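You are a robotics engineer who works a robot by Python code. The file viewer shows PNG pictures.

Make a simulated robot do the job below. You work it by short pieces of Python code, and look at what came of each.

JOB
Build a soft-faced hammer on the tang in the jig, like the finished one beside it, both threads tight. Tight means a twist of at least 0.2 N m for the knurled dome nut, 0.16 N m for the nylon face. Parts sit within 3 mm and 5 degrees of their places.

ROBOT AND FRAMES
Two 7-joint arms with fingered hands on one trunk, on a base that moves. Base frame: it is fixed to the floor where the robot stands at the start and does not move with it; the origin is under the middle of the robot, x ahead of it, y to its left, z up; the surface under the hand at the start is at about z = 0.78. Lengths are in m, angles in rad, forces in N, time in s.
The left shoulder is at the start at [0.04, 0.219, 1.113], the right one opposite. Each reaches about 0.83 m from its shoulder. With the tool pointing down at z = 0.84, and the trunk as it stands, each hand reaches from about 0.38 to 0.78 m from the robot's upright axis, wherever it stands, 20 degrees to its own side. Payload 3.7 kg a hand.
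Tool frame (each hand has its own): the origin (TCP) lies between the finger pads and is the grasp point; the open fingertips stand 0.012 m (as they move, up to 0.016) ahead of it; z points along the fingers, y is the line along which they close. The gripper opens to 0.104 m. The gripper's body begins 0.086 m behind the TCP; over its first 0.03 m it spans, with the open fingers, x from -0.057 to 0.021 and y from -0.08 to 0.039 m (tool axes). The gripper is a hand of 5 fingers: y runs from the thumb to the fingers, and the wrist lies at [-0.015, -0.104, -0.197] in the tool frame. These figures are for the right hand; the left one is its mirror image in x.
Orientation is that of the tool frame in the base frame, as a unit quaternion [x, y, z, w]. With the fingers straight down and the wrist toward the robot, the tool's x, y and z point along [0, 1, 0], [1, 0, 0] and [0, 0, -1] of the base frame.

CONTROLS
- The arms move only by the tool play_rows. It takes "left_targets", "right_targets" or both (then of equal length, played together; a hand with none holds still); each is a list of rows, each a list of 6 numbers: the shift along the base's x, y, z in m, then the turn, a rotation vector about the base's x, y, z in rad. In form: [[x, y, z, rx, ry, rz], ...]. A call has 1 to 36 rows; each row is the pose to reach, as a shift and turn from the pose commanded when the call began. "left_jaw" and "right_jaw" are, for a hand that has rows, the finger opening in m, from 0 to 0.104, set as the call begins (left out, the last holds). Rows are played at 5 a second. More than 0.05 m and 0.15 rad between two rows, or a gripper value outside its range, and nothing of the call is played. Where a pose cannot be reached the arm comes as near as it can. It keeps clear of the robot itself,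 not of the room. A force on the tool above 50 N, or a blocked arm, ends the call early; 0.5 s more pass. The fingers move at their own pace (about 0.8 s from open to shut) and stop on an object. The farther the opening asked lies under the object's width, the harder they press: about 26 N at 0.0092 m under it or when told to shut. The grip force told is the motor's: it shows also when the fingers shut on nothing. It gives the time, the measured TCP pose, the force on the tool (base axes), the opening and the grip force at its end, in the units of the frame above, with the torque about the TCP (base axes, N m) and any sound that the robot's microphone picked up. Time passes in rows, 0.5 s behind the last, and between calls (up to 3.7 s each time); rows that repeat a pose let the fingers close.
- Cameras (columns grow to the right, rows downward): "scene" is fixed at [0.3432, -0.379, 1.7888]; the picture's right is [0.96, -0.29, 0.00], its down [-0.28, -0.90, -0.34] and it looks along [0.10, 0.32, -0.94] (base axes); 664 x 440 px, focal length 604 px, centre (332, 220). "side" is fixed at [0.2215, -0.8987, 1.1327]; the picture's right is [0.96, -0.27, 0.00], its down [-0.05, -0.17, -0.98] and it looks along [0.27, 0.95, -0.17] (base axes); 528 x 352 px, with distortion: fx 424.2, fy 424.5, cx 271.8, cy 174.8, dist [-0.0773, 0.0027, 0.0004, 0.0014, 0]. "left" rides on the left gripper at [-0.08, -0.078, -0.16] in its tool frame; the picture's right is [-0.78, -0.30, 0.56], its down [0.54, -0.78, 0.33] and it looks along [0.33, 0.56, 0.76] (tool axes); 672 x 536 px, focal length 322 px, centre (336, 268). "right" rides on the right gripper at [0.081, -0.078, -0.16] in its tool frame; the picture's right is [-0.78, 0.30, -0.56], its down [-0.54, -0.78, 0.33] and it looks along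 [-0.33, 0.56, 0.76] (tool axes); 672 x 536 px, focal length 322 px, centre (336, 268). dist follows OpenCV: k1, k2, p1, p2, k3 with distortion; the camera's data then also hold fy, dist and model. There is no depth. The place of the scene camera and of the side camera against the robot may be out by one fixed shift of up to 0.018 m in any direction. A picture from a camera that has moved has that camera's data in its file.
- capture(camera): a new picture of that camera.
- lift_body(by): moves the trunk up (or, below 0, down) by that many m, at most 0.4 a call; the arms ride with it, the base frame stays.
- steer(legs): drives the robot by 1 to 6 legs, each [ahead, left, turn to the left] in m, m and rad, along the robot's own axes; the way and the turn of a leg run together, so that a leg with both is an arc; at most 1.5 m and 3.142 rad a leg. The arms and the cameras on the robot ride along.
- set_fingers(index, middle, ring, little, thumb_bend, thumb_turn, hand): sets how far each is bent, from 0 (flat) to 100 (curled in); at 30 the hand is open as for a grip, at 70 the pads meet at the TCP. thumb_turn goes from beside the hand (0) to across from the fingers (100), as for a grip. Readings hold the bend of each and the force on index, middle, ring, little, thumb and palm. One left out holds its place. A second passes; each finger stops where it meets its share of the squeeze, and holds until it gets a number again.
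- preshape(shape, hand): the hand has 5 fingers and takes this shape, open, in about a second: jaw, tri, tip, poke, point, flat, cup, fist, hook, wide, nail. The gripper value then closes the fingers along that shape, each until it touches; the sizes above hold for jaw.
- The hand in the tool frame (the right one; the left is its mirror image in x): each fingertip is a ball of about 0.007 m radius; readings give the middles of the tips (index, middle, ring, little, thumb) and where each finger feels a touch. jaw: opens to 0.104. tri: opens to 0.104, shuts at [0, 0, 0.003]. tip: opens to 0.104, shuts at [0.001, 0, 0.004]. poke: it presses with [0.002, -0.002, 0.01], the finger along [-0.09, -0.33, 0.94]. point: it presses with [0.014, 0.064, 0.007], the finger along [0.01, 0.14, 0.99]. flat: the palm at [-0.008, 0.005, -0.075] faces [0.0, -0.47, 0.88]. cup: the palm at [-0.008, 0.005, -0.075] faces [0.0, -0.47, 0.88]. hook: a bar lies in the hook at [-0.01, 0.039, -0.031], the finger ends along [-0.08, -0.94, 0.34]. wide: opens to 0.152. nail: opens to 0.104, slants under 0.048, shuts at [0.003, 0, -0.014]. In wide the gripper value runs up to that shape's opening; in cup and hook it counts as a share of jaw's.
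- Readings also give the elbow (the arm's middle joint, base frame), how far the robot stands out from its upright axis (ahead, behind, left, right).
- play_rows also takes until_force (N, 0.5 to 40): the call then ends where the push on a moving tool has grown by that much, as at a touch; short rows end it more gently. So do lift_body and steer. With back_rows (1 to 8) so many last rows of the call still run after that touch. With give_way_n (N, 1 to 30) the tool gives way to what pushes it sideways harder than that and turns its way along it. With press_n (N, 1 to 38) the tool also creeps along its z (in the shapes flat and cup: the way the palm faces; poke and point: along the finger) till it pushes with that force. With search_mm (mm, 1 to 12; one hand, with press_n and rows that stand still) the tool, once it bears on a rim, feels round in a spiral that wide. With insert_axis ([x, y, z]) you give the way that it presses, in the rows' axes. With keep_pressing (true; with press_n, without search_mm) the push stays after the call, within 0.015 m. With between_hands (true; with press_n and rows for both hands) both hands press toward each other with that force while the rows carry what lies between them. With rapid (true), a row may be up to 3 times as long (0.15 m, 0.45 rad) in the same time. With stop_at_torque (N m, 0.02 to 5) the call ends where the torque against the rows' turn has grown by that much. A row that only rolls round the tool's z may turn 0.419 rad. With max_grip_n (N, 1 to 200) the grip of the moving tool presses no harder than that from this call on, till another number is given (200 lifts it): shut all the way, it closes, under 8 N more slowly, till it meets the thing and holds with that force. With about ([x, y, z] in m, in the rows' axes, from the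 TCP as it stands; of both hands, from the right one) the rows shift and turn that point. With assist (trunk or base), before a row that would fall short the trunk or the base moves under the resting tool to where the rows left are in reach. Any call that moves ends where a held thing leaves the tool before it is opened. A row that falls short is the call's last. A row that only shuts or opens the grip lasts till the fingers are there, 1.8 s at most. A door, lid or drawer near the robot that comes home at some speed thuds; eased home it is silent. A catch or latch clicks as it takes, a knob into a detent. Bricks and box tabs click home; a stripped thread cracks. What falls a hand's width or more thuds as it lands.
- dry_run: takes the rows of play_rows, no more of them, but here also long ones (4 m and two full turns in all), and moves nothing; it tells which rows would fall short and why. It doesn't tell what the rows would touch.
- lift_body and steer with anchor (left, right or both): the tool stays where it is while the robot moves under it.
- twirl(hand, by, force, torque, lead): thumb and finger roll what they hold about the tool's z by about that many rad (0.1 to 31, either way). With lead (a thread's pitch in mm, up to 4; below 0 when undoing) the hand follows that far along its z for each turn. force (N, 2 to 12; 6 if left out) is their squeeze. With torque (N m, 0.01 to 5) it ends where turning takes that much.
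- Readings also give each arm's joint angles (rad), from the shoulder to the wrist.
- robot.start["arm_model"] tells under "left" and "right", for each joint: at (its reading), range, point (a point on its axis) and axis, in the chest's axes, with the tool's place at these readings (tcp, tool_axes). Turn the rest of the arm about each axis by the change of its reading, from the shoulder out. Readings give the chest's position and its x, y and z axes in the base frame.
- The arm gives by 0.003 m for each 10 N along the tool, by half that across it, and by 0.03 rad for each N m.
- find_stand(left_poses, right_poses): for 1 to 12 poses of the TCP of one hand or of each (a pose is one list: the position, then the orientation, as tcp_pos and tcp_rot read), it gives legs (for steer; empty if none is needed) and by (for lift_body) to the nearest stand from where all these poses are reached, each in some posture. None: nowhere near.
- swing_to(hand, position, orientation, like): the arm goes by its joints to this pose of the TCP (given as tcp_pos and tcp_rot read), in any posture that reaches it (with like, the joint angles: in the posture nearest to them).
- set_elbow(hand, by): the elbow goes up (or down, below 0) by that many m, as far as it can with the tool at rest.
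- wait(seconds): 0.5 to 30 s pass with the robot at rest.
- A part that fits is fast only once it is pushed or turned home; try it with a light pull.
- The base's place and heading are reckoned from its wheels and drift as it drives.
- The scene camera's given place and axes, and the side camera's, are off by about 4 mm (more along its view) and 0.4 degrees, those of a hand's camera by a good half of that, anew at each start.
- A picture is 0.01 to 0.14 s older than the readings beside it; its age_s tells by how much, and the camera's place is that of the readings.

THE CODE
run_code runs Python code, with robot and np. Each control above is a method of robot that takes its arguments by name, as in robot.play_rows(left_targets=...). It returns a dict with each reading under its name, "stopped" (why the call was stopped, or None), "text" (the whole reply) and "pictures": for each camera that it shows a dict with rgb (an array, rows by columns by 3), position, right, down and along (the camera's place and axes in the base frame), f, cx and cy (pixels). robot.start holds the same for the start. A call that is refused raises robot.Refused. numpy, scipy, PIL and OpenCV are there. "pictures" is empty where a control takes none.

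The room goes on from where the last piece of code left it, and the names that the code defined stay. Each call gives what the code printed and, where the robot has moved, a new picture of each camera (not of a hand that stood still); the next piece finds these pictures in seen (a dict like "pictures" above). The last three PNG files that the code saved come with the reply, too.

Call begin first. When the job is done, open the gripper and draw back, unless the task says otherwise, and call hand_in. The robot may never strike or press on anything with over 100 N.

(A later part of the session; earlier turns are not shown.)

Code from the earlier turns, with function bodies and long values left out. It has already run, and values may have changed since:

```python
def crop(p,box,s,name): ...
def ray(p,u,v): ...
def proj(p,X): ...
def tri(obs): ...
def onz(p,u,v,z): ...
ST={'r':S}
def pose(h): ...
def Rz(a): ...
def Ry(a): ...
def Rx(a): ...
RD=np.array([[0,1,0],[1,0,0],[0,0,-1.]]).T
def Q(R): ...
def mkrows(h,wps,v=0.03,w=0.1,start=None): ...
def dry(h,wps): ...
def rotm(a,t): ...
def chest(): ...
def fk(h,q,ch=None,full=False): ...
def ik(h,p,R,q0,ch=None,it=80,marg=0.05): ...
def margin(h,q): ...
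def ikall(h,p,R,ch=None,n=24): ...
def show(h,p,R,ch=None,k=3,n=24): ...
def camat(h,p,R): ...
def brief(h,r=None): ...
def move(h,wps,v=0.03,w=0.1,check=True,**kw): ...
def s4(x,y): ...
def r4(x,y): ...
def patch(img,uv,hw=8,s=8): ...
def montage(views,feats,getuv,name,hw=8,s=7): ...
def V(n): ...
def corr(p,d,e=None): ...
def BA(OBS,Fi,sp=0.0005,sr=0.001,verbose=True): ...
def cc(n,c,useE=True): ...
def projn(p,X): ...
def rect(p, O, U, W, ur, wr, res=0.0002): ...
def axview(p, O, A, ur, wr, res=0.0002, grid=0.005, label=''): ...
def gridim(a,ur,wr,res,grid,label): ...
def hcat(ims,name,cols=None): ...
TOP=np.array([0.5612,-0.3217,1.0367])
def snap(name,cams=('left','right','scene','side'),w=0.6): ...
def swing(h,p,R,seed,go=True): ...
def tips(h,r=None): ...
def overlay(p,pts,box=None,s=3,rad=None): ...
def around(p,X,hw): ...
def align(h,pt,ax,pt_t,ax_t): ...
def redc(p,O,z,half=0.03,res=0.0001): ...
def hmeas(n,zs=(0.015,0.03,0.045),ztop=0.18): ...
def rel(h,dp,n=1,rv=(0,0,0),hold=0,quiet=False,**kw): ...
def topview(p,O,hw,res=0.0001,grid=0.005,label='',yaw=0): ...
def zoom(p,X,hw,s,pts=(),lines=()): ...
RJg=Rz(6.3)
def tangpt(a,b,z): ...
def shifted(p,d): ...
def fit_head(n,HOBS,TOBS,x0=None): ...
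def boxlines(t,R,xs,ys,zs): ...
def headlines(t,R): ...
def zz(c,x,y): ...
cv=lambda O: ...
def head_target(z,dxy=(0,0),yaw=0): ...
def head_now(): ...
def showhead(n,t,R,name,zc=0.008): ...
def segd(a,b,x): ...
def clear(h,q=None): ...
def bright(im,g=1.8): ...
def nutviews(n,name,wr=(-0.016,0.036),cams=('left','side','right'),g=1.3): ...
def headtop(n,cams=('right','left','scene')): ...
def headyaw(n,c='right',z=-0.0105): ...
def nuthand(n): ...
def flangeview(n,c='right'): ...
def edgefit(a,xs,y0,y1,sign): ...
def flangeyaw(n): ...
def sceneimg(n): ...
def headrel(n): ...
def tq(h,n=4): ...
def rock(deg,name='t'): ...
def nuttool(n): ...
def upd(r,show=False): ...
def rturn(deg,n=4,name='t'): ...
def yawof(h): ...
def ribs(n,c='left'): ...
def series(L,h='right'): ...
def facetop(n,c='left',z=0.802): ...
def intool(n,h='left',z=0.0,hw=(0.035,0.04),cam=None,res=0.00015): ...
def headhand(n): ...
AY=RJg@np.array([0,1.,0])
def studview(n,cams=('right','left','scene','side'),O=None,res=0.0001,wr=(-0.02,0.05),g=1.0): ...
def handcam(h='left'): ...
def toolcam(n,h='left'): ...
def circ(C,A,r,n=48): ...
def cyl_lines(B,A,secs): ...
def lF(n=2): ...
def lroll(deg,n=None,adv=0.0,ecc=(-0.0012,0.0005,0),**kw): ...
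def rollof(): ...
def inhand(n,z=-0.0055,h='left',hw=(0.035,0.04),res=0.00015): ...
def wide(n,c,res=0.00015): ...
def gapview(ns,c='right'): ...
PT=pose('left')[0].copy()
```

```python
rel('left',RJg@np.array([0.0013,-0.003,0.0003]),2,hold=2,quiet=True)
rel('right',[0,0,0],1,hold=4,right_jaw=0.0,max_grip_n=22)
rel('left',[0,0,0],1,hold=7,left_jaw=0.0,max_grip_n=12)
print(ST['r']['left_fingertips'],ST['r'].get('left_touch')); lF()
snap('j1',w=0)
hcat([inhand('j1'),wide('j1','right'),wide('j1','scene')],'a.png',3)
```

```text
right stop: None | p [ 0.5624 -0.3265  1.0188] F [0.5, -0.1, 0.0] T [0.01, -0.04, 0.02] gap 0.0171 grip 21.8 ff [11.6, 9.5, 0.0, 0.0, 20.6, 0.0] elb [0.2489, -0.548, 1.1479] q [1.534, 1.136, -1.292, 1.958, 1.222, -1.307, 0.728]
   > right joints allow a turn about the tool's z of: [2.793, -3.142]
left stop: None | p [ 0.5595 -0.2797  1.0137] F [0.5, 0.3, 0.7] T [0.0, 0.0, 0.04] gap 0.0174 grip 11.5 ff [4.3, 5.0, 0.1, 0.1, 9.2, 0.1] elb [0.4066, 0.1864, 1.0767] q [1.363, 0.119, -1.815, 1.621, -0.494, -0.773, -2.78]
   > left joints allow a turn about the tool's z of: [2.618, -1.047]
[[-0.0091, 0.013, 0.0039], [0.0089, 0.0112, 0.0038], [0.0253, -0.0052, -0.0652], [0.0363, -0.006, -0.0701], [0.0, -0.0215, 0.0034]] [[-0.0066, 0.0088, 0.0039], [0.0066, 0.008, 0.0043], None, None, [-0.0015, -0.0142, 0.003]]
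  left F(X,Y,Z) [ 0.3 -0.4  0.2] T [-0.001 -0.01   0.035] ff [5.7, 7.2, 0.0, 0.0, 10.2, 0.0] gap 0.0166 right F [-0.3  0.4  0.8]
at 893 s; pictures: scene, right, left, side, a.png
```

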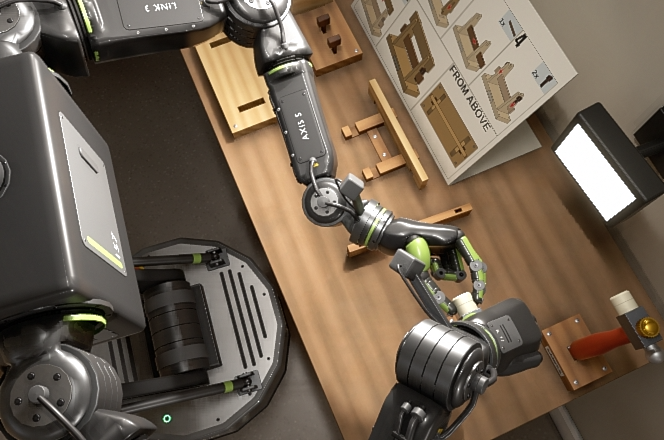

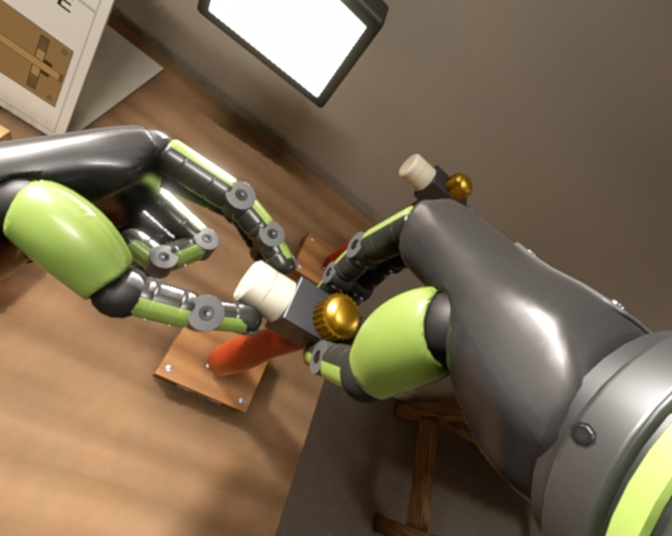

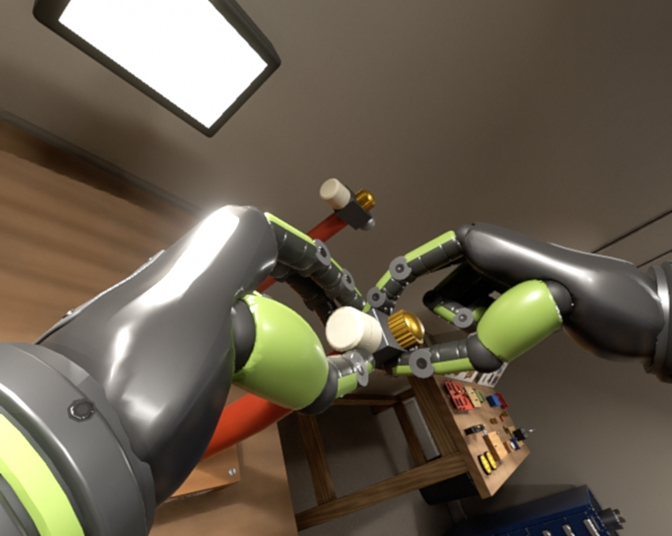

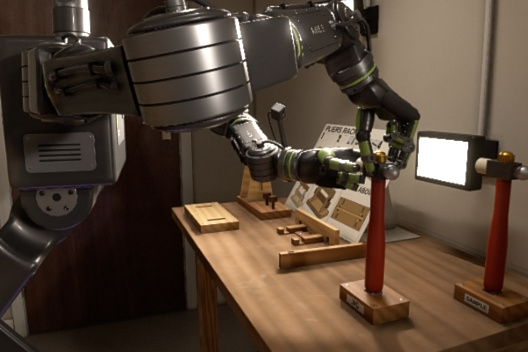

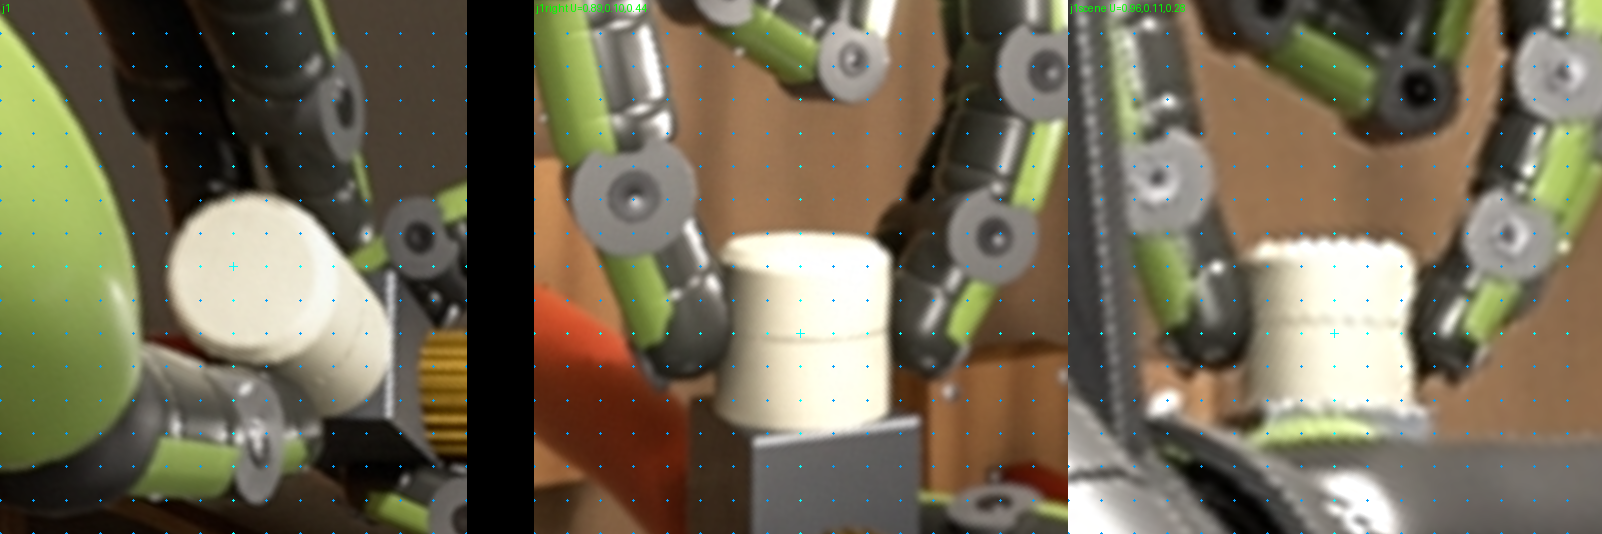

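```python
rel('left',[0,0,0],1,hold=10,left_jaw=0.0,max_grip_n=24); lF(3)
ECC=(0,-0.0026,0)
def lstep(deg,n=3):
    r=lroll(deg,n=max(1,int(abs(deg)/2)),ecc=ECC,stop_at_torque=0.15); T0=(RJg.T@np.array(r['left_ft_torque']))[1]
    rs=[upd(robot.wait(seconds=0.5)) for i in range(n)]; Ts=[T0]+[(RJg.T@np.array(x['left_ft_torque']))[1] for x in rs]
    Tr=np.mean([(RJg.T@np.array(x['right_ft_torque']))[1] for x in rs])
    f=RJg.T@np.mean([x['left_mean force'] for x in rs],0); r=ST['r']; ff=r['left_finger forces']
    print('roll %.1f'%rollof(),'Ty',np.round(Ts,2),'mean %.3f'%np.mean(Ts),'right Ty %.2f'%Tr,'F',f.round(1),'ff',ff[:2],ff[4],'touch',[np.round(np.array(t)*1000,1).tolist() for t in r.get('left_touch',[]) if t])
    return np.mean(Ts),f,ff
for k in range(12):
    T,f,ff=lstep(4)
    if T>0.21 or np.linalg.norm(f)>5 or min(ff[:2])<4: break
snap('j2',w=0)
hcat([inhand('j2'),wide('j2','right'),wide('j2','scene')],'a.png',3)
```

```text
left stop: None | p [ 0.5579 -0.2793  1.013 ] F [-1.6, 0.1, -2.3] T [0.07, 0.12, 0.0] gap 0.0114 grip 23.7 ff [13.3, 16.7, 0.0, 0.0, 21.7, 0.0] elb [0.4066, 0.1864, 1.0767] q [1.365, 0.119, -1.817, 1.623, -0.487, -0.775, -2.782]
   > left joints allow a turn about the tool's z of: [2.618, -1.047]
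  left F(X,Y,Z) [-1.4  0.1 -2.5] T [0.112 0.071 0.   ] ff [14.6, 21.7, 0.1, 0.0, 23.3, 0.1] gap 0.0123 right F [ 1.4 -1.5  1.7]
roll 3.7 Ty [0.14 0.15 0.16 0.16] mean 0.151 right Ty 0.01 F [-2.2  1.  -2.4] ff [13.8, 21.6] 22.1 touch [[-6.5, 9.2, 3.8], [7.6, 4.4, 7.4], [0.7, -15.3, 2.6]]
roll 7.5 Ty [0.21 0.17 0.17 0.2 ] mean 0.186 right Ty -0.03 F [-2.2  1.5 -1.3] ff [14.3, 22.4] 22.0 touch [[-7.1, 8.9, 4.0], [7.0, 6.3, 6.7], [1.9, -15.2, 3.2]]
roll 11.6 Ty [0.24 0.23 0.25 0.24] mean 0.239 right Ty -0.04 F [-0.1 -0.8 -2.1] ff [14.4, 23.6] 21.6 touch [[-5.9, 8.7, 4.1], [7.2, 5.9, 6.9], [1.0, -15.2, 3.1]]
at 905 s; pictures: scene, left, side, a.png
```

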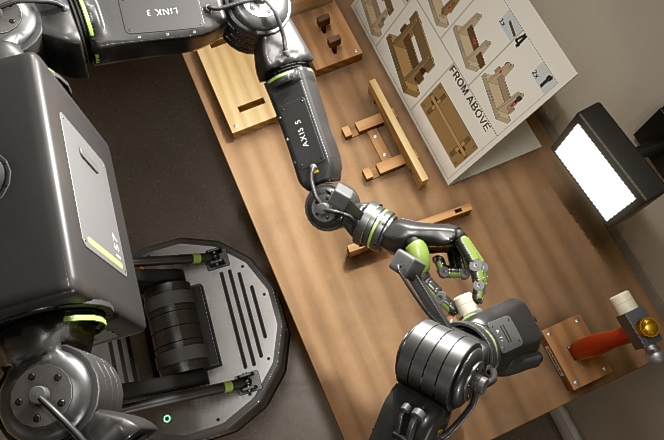

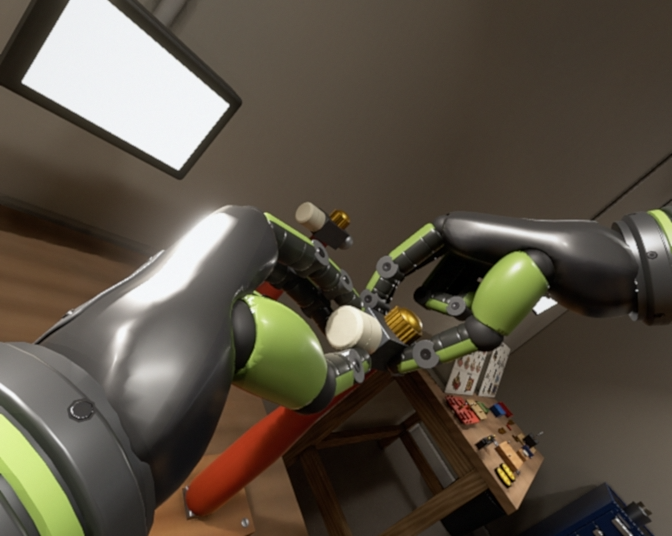

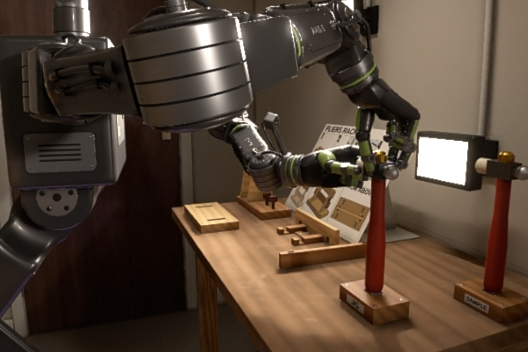

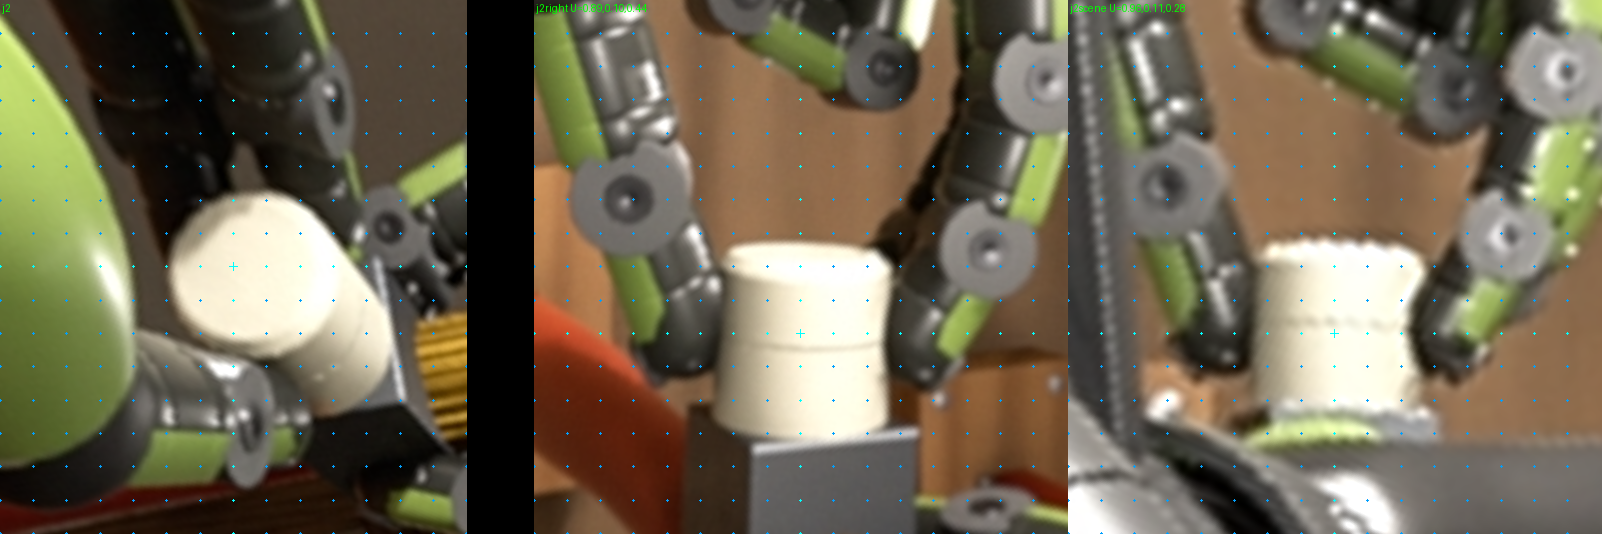

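```python
print(lF(3))
lroll(-6,n=2,ecc=ECC); lF(2)
rel('left',[0,0,0],1,hold=4,left_jaw=0.04,quiet=True); lF(3)
R=pose('left')[1]
rel('left',R@np.array([-0.0004,-0.002,0]),1,hold=2,quiet=True)
rel('left',[0,0,0],1,hold=7,left_jaw=0.0,max_grip_n=12,quiet=True); lF(2); print(ST['r']['left_touch'])
rel('left',[0,0,0],1,hold=8,left_jaw=0.0,max_grip_n=20,quiet=True); lF(3); print(ST['r']['left_touch'])
snap('j3',w=0)
hcat([inhand('j3'),wide('j3','right'),wide('j3','scene')],'a.png',3)
```

```text
left F(X,Y,Z) [-0.3 -0.9 -1.8] T [0.101 0.244 0.023] ff [14.3, 23.4, 0.0, 0.0, 21.6, 0.0] gap 0.0124 right F [-1.1 -0.3  1.4]
(array([-0.3008, -0.9024, -1.7567]), array([0.1007, 0.2438, 0.0233]))
  left F(X,Y,Z) [-0.   0.9  0.3] T [0.004 0.13  0.025] ff [13.8, 16.6, 0.0, 0.0, 21.1, 0.0] gap 0.0129 right F [ 0.4 -1.7  0.3]
  left F(X,Y,Z) [-0.2  0.1 -0. ] T [-0.006  0.004 -0.007] ff [0.0, 0.0, 0.0, 0.0, 0.0, 0.0] gap 0.0424 right F [-0.2  0.1  0.3]
  left F(X,Y,Z) [0.1 1.4 0.1] T [-0.008 -0.024  0.   ] ff [4.5, 3.3, 0.0, 0.0, 8.0, 0.0] gap 0.0169 right F [ 0.1 -1.3 -0.3]
[[-0.0069, 0.0097, 0.0029], [0.0061, 0.0082, 0.0027], None, None, [-0.0006, -0.0147, 0.0033]]
  left F(X,Y,Z) [ 0.2  0.4 -0. ] T [ 0.022 -0.016 -0.023] ff [7.6, 4.9, 0.0, 0.0, 13.2, 0.0] gap 0.0165 right F [ 0.1 -0.6  0.1]
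[[-0.0067, 0.0093, 0.0028], [0.0069, 0.0077, 0.003], None, None, [-0.0008, -0.0146, 0.0026]]
at 920 s; pictures: scene, left, side, a.png
```

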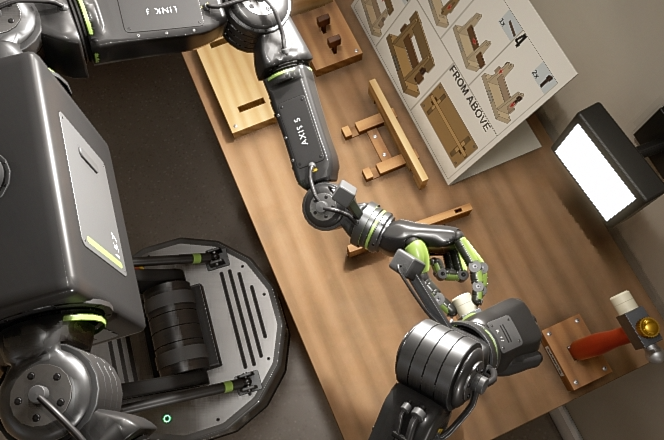

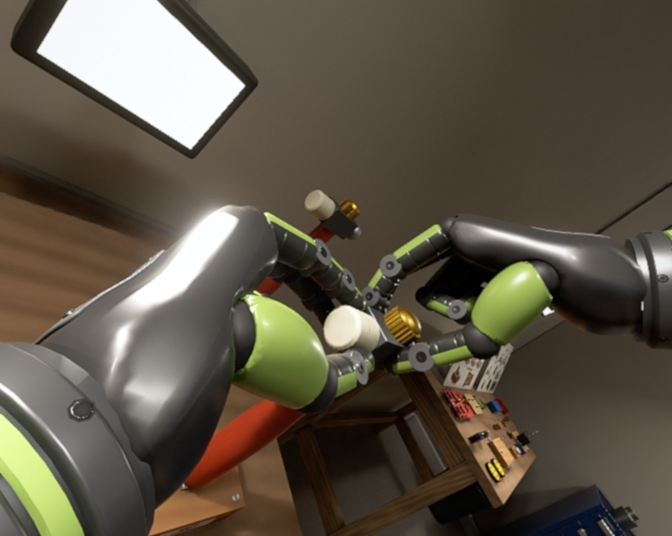

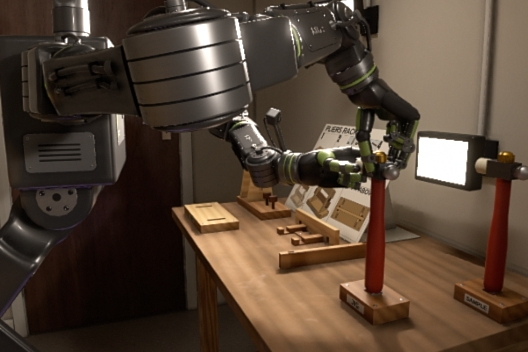

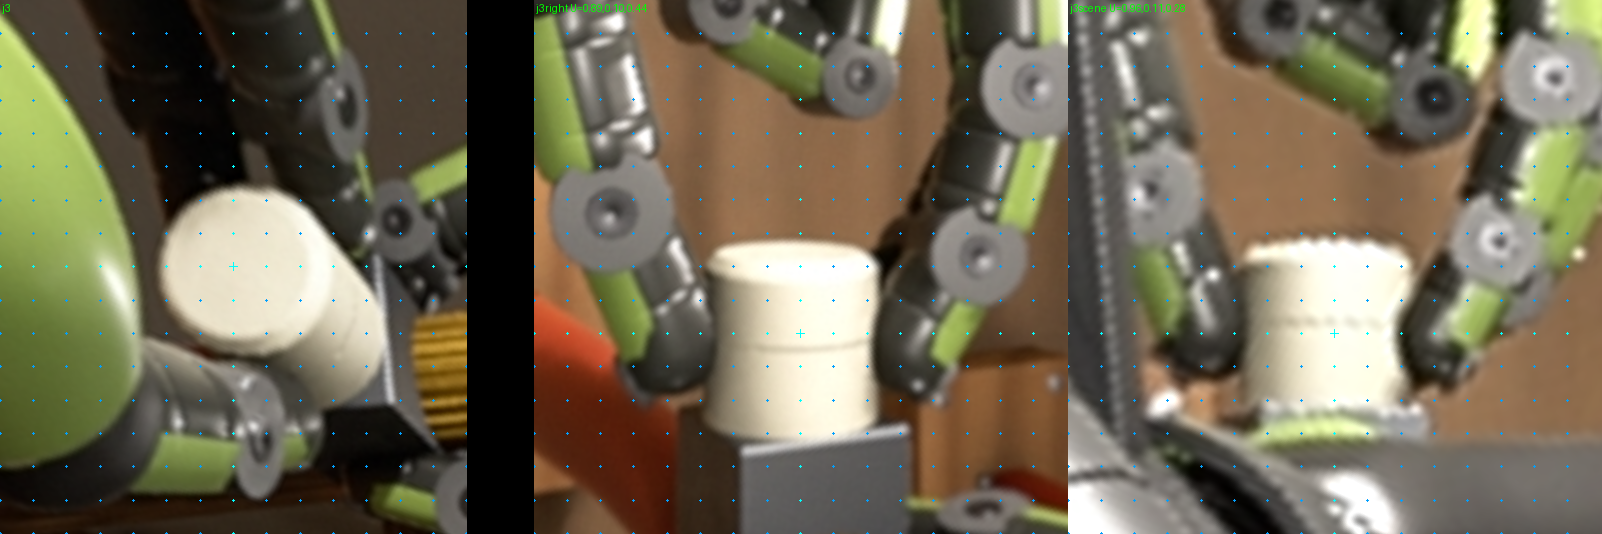

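```python
for k in range(9):
    T,f,ff=lstep(4)
    if T>0.205 or np.linalg.norm(f)>5 or min(ff[:2])<3: break
snap('j4',w=0)
hcat([inhand('j4'),wide('j4','right'),wide('j4','scene')],'a.png',3)
```

```text
roll 9.8 Ty [0.03 0.06 0.08 0.07] mean 0.062 right Ty -0.00 F [1.5 0.4 0. ] ff [12.2, 10.7] 17.9 touch [[-7.4, 9.1, 3.8], [5.0, 7.6, 7.1], [-1.0, -15.2, 3.6]]
roll 13.6 Ty [0.13 0.15 0.09 0.12] mean 0.122 right Ty -0.00 F [1.8 0.5 0.2] ff [12.4, 13.6] 19.5 touch [[-7.2, 10.0, 4.0], [5.1, 8.1, 8.3], [-2.0, -15.4, 3.0]]
roll 17.6 Ty [0.24 0.25 0.23 0.23] mean 0.238 right Ty -0.02 F [ 1.3 -0.2 -2.1] ff [11.8, 16.4] 19.1 touch [[-7.0, 8.0, 4.1], [6.2, 7.0, 7.7], [-1.6, -14.8, 3.3]]
at 926 s; pictures: scene, left, side, a.png
```

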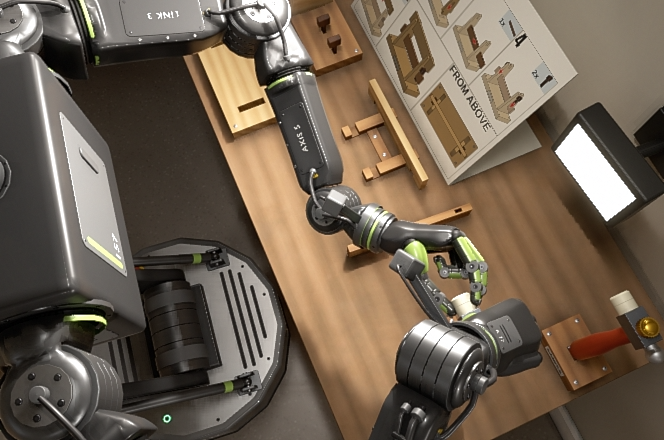

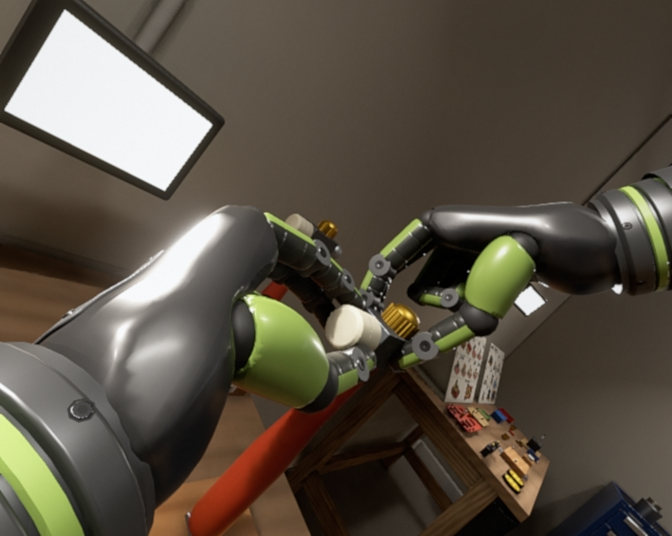

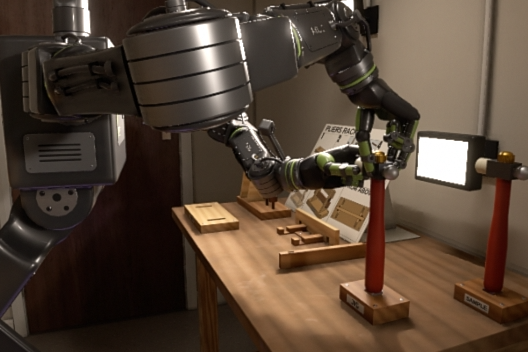

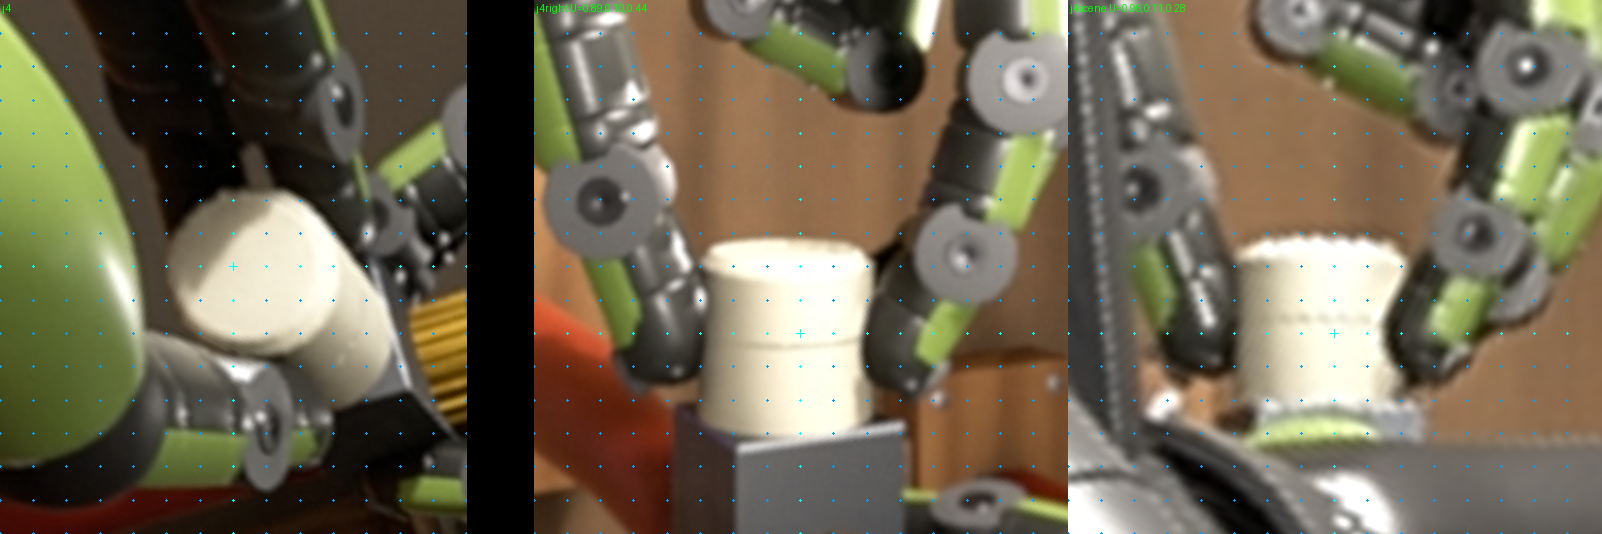

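```python
lroll(-9,n=3,ecc=ECC); lF(2)
rel('left',[0,0,0],1,hold=4,left_jaw=0.042,quiet=True); lF(1)
rel('right',[0,0,0],1,hold=4,right_jaw=0.046,quiet=True)
rel('right',[0,0,0.0255],5,hold=2,until_force=2)
snap('k0'); print(headyaw('k0'))
print([k for k in ST['r'].keys() if not k.startswith(('left_','right_'))])
hcat(headhand('k0')+[inhand('k0'),wide('k0','right'),wide('k0','scene')],'a.png',3)
```

```text
left F(X,Y,Z) [0.3 0.9 2.2] T [0.005 0.14  0.035] ff [11.6, 13.4, 0.1, 0.1, 17.6, 0.1] gap 0.0142 right F [-0.5 -0.2  0.5]
  left F(X,Y,Z) [ 0.1 -0.  -0.4] T [-0.013 -0.029 -0.02 ] ff [0.0, 0.0, 0.0, 0.0, 0.0, 0.0] gap 0.0427 right F [ 0.3 -0.4  0.3]
right stop: None | p [ 0.5636 -0.327   1.0448] F [0.5, 0.8, 0.8] T [0.02, -0.02, -0.01] gap 0.0455 grip 0.1 ff [0.0, 0.0, 0.1, 0.1, 0.0, 0.1] elb [0.2575, -0.5482, 1.1532] q [1.58, 1.117, -1.26, 1.93, 1.267, -1.368, 0.703]
   > right joints allow a turn about the tool's z of: [2.793, -2.793]
(np.float64(0.8), -26.1, np.float64(36.3))
['stopped', 'text', 'clock', 'trunk travel left (down, up)', 'robot x, y, heading', 'stands out', 'chest position', 'chest axes', 'pictures']
at 936 s; pictures: scene, right, left, side, a.png
```

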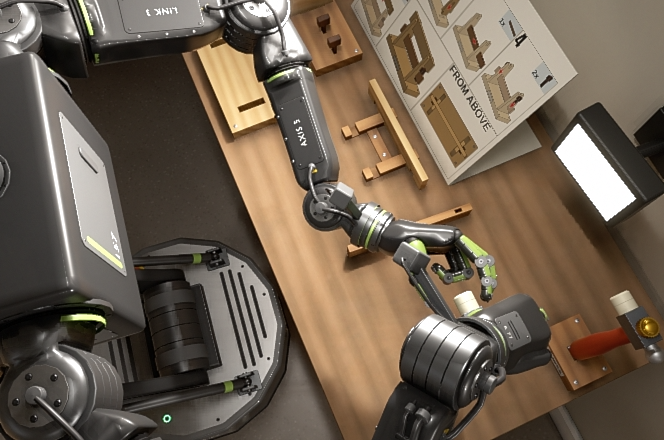

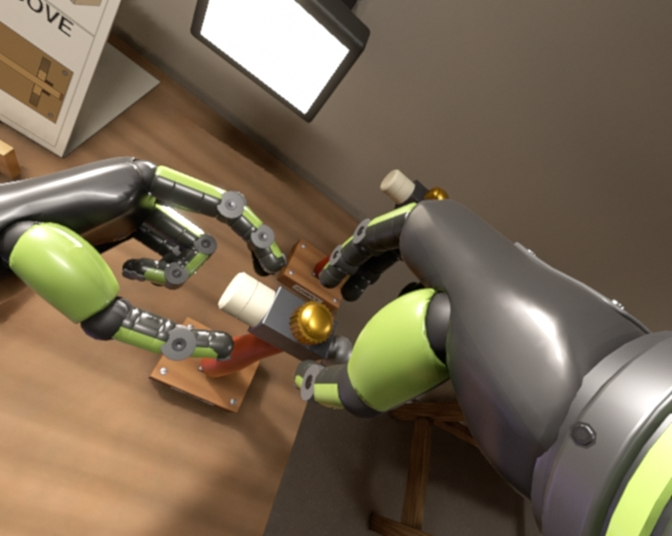

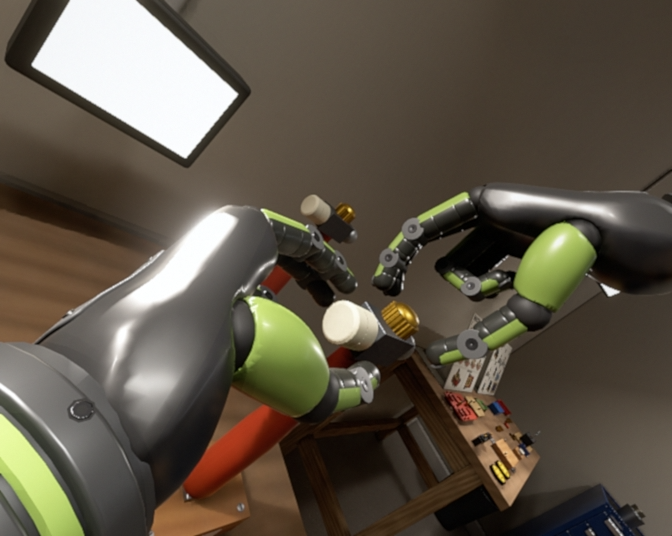

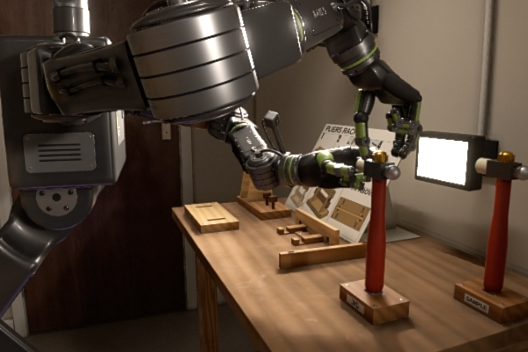

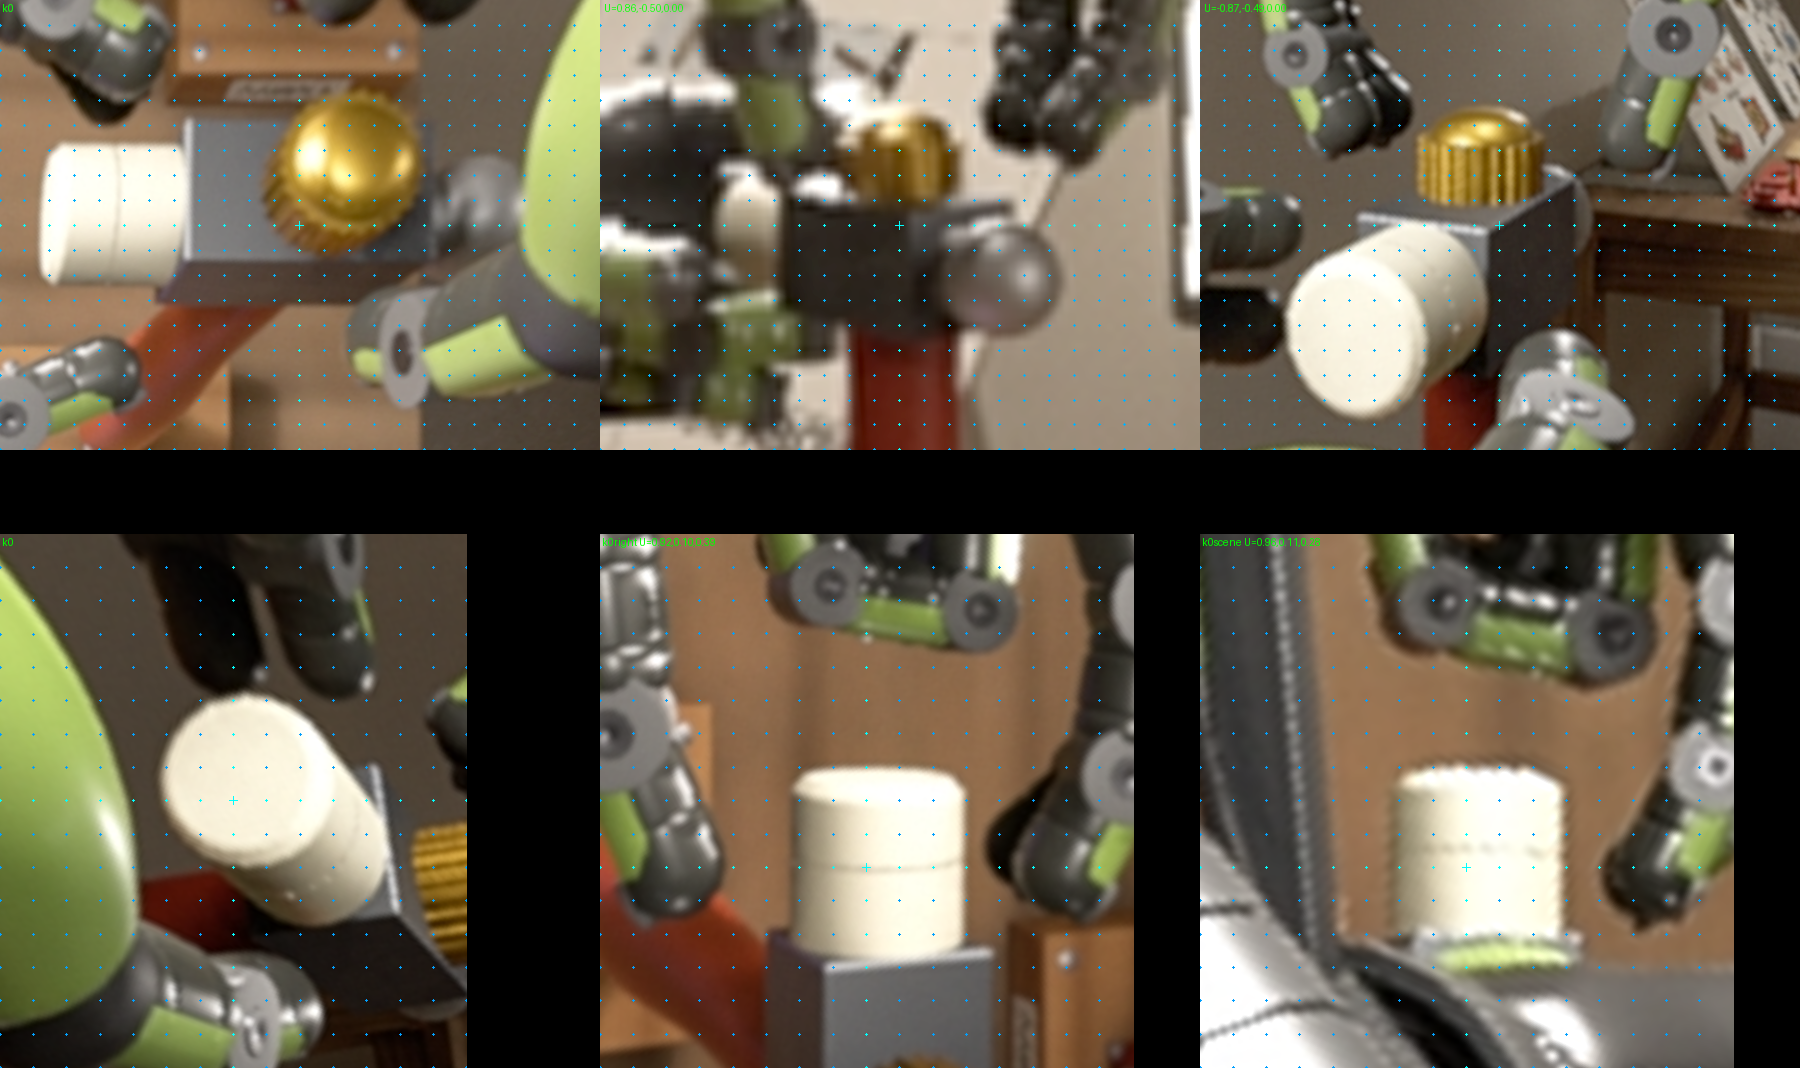

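```python
rel('left',RJg@np.array([0.003,0.0015,0.0]),1,hold=2,quiet=True)
rel('left',[0,0,0],1,hold=8,left_jaw=0.0,max_grip_n=14,quiet=True); lF(2); print(ST['r']['left_touch'])
move('right',[(np.array([0.5600,-0.3220,1.0440]),Rz(22)@RD)],v=0.005,w=0.1,hold=2,jaw=0.04,until_force=2)
snap('k1'); print(headyaw('k1'))
hcat([nuttool('u4'),nuthand('u4')[1],nuthand('u4')[2],nuttool('k1'),nuthand('k1')[1],nuthand('k1')[2]],'a.png',3)
```

```text
left F(X,Y,Z) [0.3 0.4 0.3] T [-0.035 -0.001  0.02 ] ff [8.7, 5.0, 0.0, 0.1, 12.2, 0.0] gap 0.0147 right F [-0.   0.2  0.1]
[[-0.0074, 0.0107, 0.0054], [0.0066, 0.0081, 0.0033], None, None, [-0.0003, -0.0135, 0.0025]]
right stop: None | p [ 0.5592 -0.3209  1.0439] F [1.2, 0.2, -0.2] T [0.02, -0.02, 0.0] gap 0.0404 grip 0.2 ff [0.0, 0.0, 0.1, 0.1, 0.0, 0.0] elb [0.2481, -0.549, 1.1489] q [1.545, 1.141, -1.223, 1.885, 1.424, -1.274, 0.375]
   > right joints allow a turn about the tool's z of: [2.967, -2.618]
    err mm [-0.8  1.1 -0.1] deg [ 0.0309 -0.159  -0.079 ]
(np.float64(-0.4), -26.0, np.float64(42.4))
at 943 s; pictures: scene, right, left, side, a.png
```

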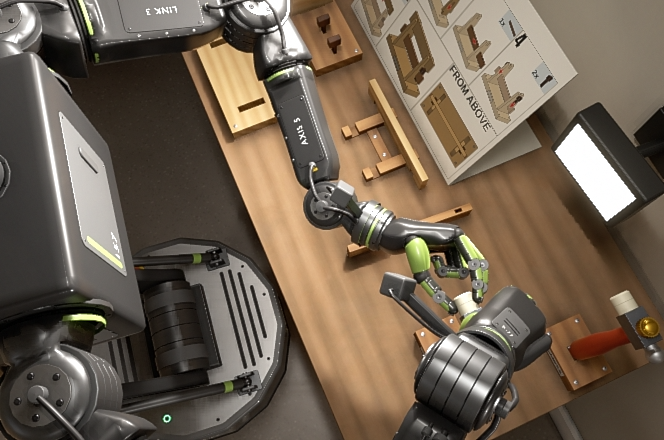

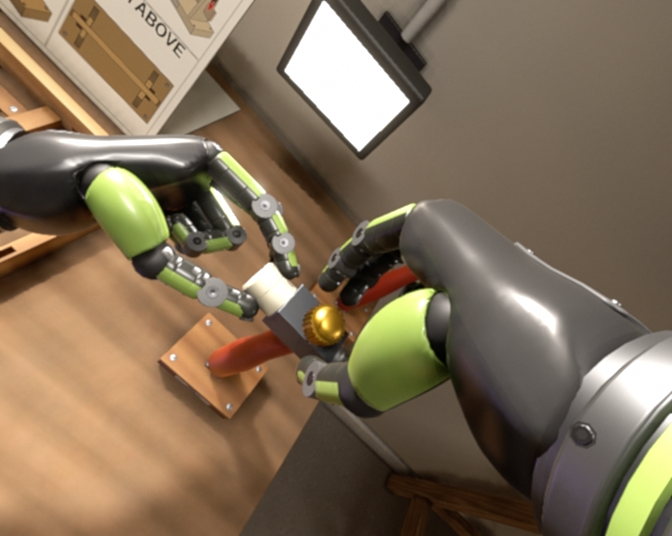

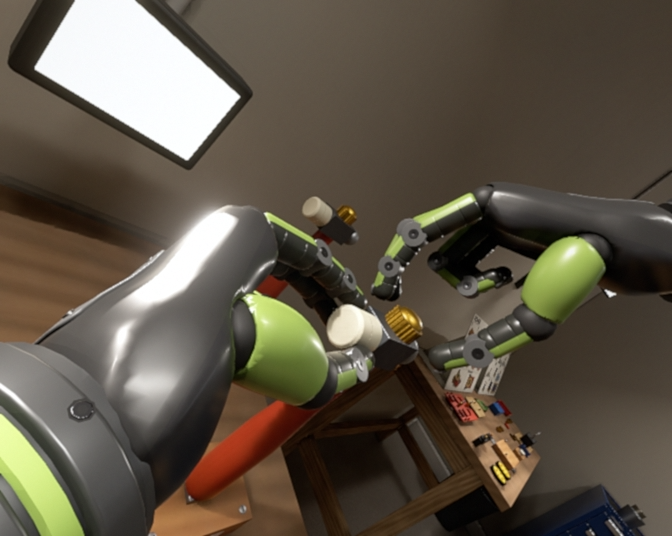

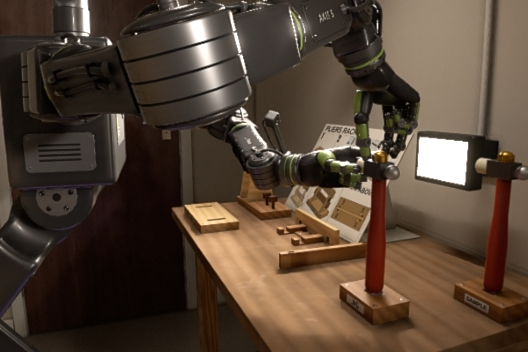

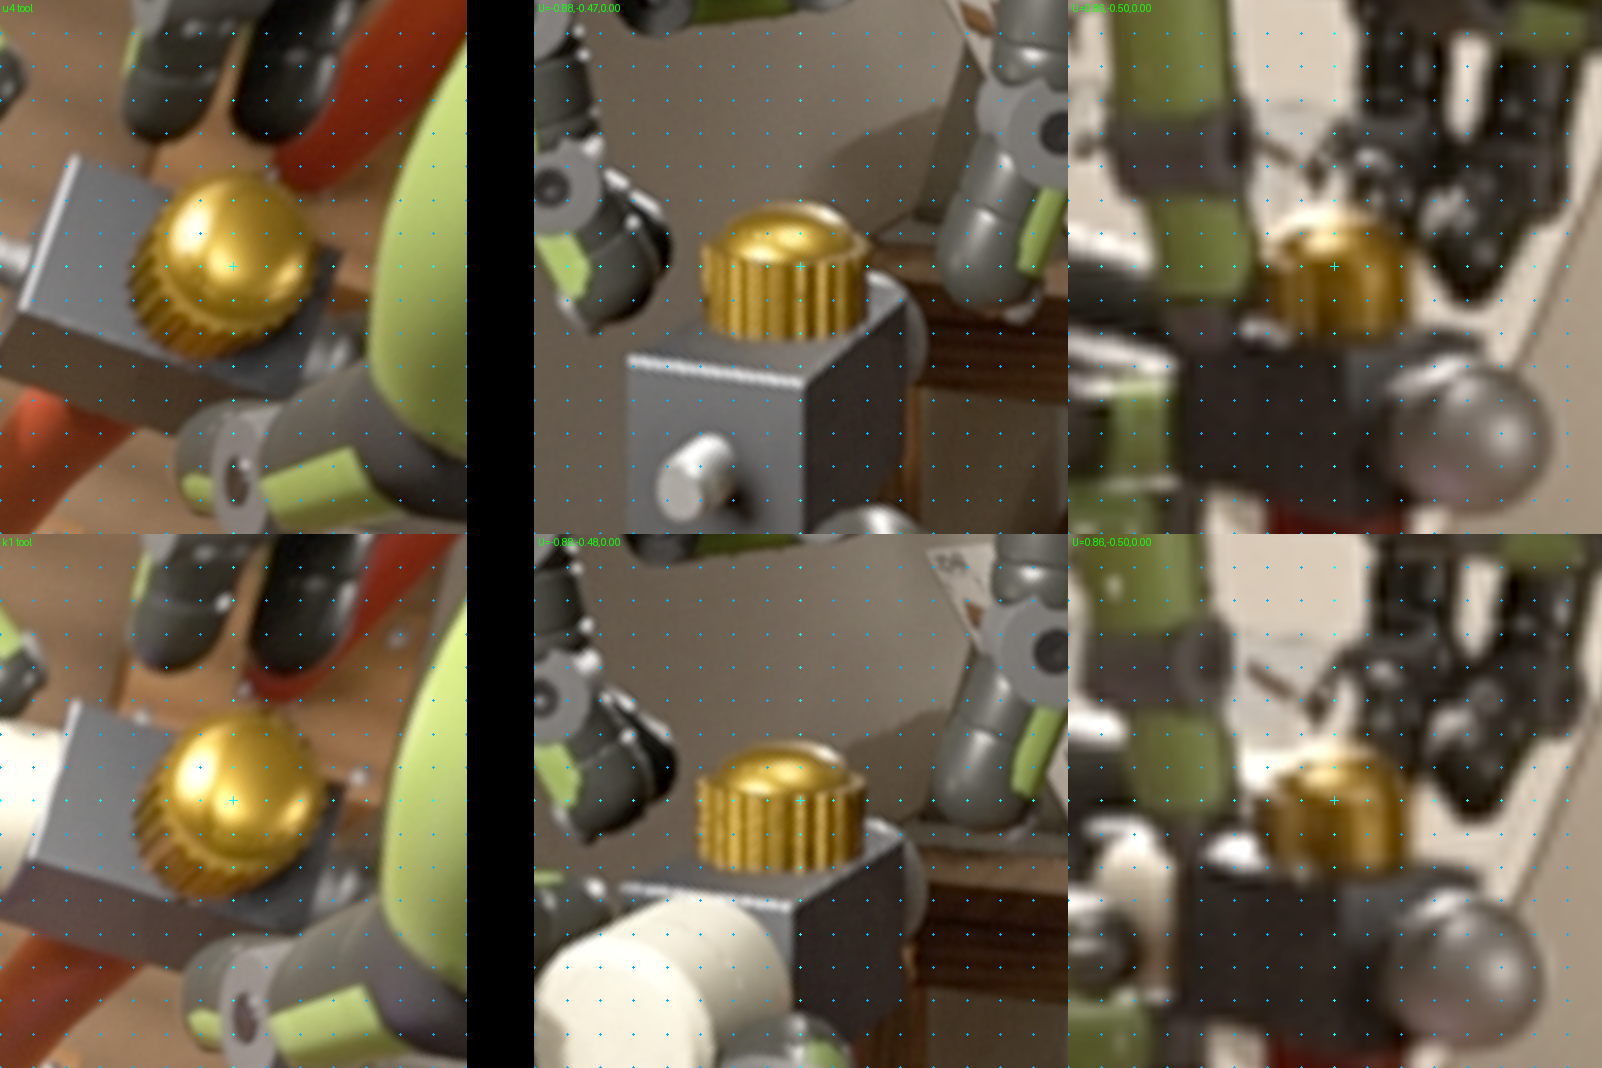

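```python
rel('right',[0.0007,-0.0003,-0.0026],1,hold=2,quiet=True)
rel('right',[0,0,0],1,hold=6,right_jaw=0.0,max_grip_n=12)
tch=ST['r']['right_touch']; print(tch)
assert all(t is None or t[2]<0.0075 for t in tch)
rel('right',[0,0,0],1,hold=10,right_jaw=0.0,max_grip_n=24,quiet=True)
def nstep(deg,name,n=2):
    Ts=[]
    if deg: Ts=[rel('right',[0,0,0],2,rv=(0,0,np.radians(deg)),quiet=True,stop_at_torque=0.15)['right_ft_torque'][2]]
    rs=[upd(robot.wait(seconds=0.5)) for i in range(n)]; Ts+=[x['right_ft_torque'][2] for x in rs]
    F=np.mean([x['right_mean force'] for x in rs],0); FL=np.mean([x['left_mean force'] for x in rs],0); r=ST['r']; ff=r['right_finger forces']
    snap(name,cams=('left','right','side'),w=0); h=headyaw(name)
    print('yaw %.1f'%yawof('right'),'Tz',Ts,'mean %.3f'%np.mean(Ts),'F',F.round(1),'FL',FL.round(1),'TL',r['left_ft_torque'],'ff',ff[:2],ff[4],'head',h[0],h[1],'touch',[np.round(np.array(t)*1000,1).tolist() for t in r.get('right_touch',[]) if t])
    return np.mean(Ts),F,FL,ff,r['right_touch']
nstep(0,'m0')
for k in range(1,12):
    T,F,FL,ff,tch=nstep(-3,'m%d'%k)
    if T>0.235 or np.linalg.norm(F)>5 or np.linalg.norm(FL)>5 or min(ff[:2])<5 or abs(tch[0][1]-tch[1][1])>0.0045: break
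ims=[bright(axview(cc('m%d'%j,'left'),TOP,[0,0,1],(-0.03,0.02),(-0.02,0.004),0.0001,grid=0.01,label='m%d'%j),1.3) for j in range(k+1)]
hcat(ims,'a.png',2)
```

```text
right stop: None | p [ 0.559  -0.3199  1.0399] F [1.0, 0.4, 0.5] T [0.03, 0.0, 0.0] gap 0.0176 grip 8.6 ff [5.2, 3.8, 0.0, 0.0, 7.0, 0.1] elb [0.2515, -0.5493, 1.1501] q [1.539, 1.141, -1.227, 1.885, 1.419, -1.267, 0.377]
   > right joints allow a turn about the tool's z of: [2.967, -2.793]
[[0.007, 0.011, 0.0049], [-0.0065, 0.0112, 0.0037], None, None, [0.0003, -0.0118, 0.0029]]
yaw 21.8 Tz [0.05, 0.02] mean 0.035 F [0.8 1.2 0. ] FL [-0.5 -0.4  1.9] TL [0.0, -0.06, -0.05] ff [9.6, 8.2] 14.9 head -3.4 -26.2 touch [[6.4, 10.4, 4.2], [-6.6, 11.0, 3.5], [1.8, -11.9, 2.4]]
yaw 19.4 Tz [0.04, 0.1, 0.06] mean 0.067 F [0.8 1.8 0.2] FL [-0.2 -1.   1.9] TL [0.05, -0.04, -0.05] ff [11.6, 9.8] 21.2 head -1.9 -25.3 touch [[7.4, 10.0, 4.7], [-7.4, 10.9, 3.2], [1.2, -11.1, 2.3]]
yaw 16.4 Tz [0.11, 0.13, 0.13] mean 0.123 F [-0.   2.2 -0.1] FL [ 0.6 -1.3  2.4] TL [0.03, -0.05, -0.01] ff [13.6, 10.0] 22.4 head -2.9 -24.5 touch [[7.8, 8.7, 3.5], [-7.6, 11.0, 3.6], [-0.2, -11.3, 2.5]]
yaw 13.3 Tz [0.14, 0.15, 0.14] mean 0.143 F [-1.4  2.1  0.1] FL [ 1.6 -1.1  1.6] TL [-0.02, 0.04, 0.02] ff [13.8, 10.4] 23.9 head -2.8 -25.1 touch [[6.8, 8.4, 3.7], [-7.7, 10.7, 3.4], [-0.4, -12.3, 3.6]]
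yaw 10.1 Tz [-0.01, 0.09, 0.05] mean 0.043 F [6.6 5.1 0.1] FL [-5.2 -4.2  2.1] TL [0.0, -0.04, -0.07] ff [0.0, 8.4] 0.0 head -5.3 -22.1 touch [[-10.6, 2.2, 2.0]]
at 956 s; pictures: scene, right, left, side, a.png
```

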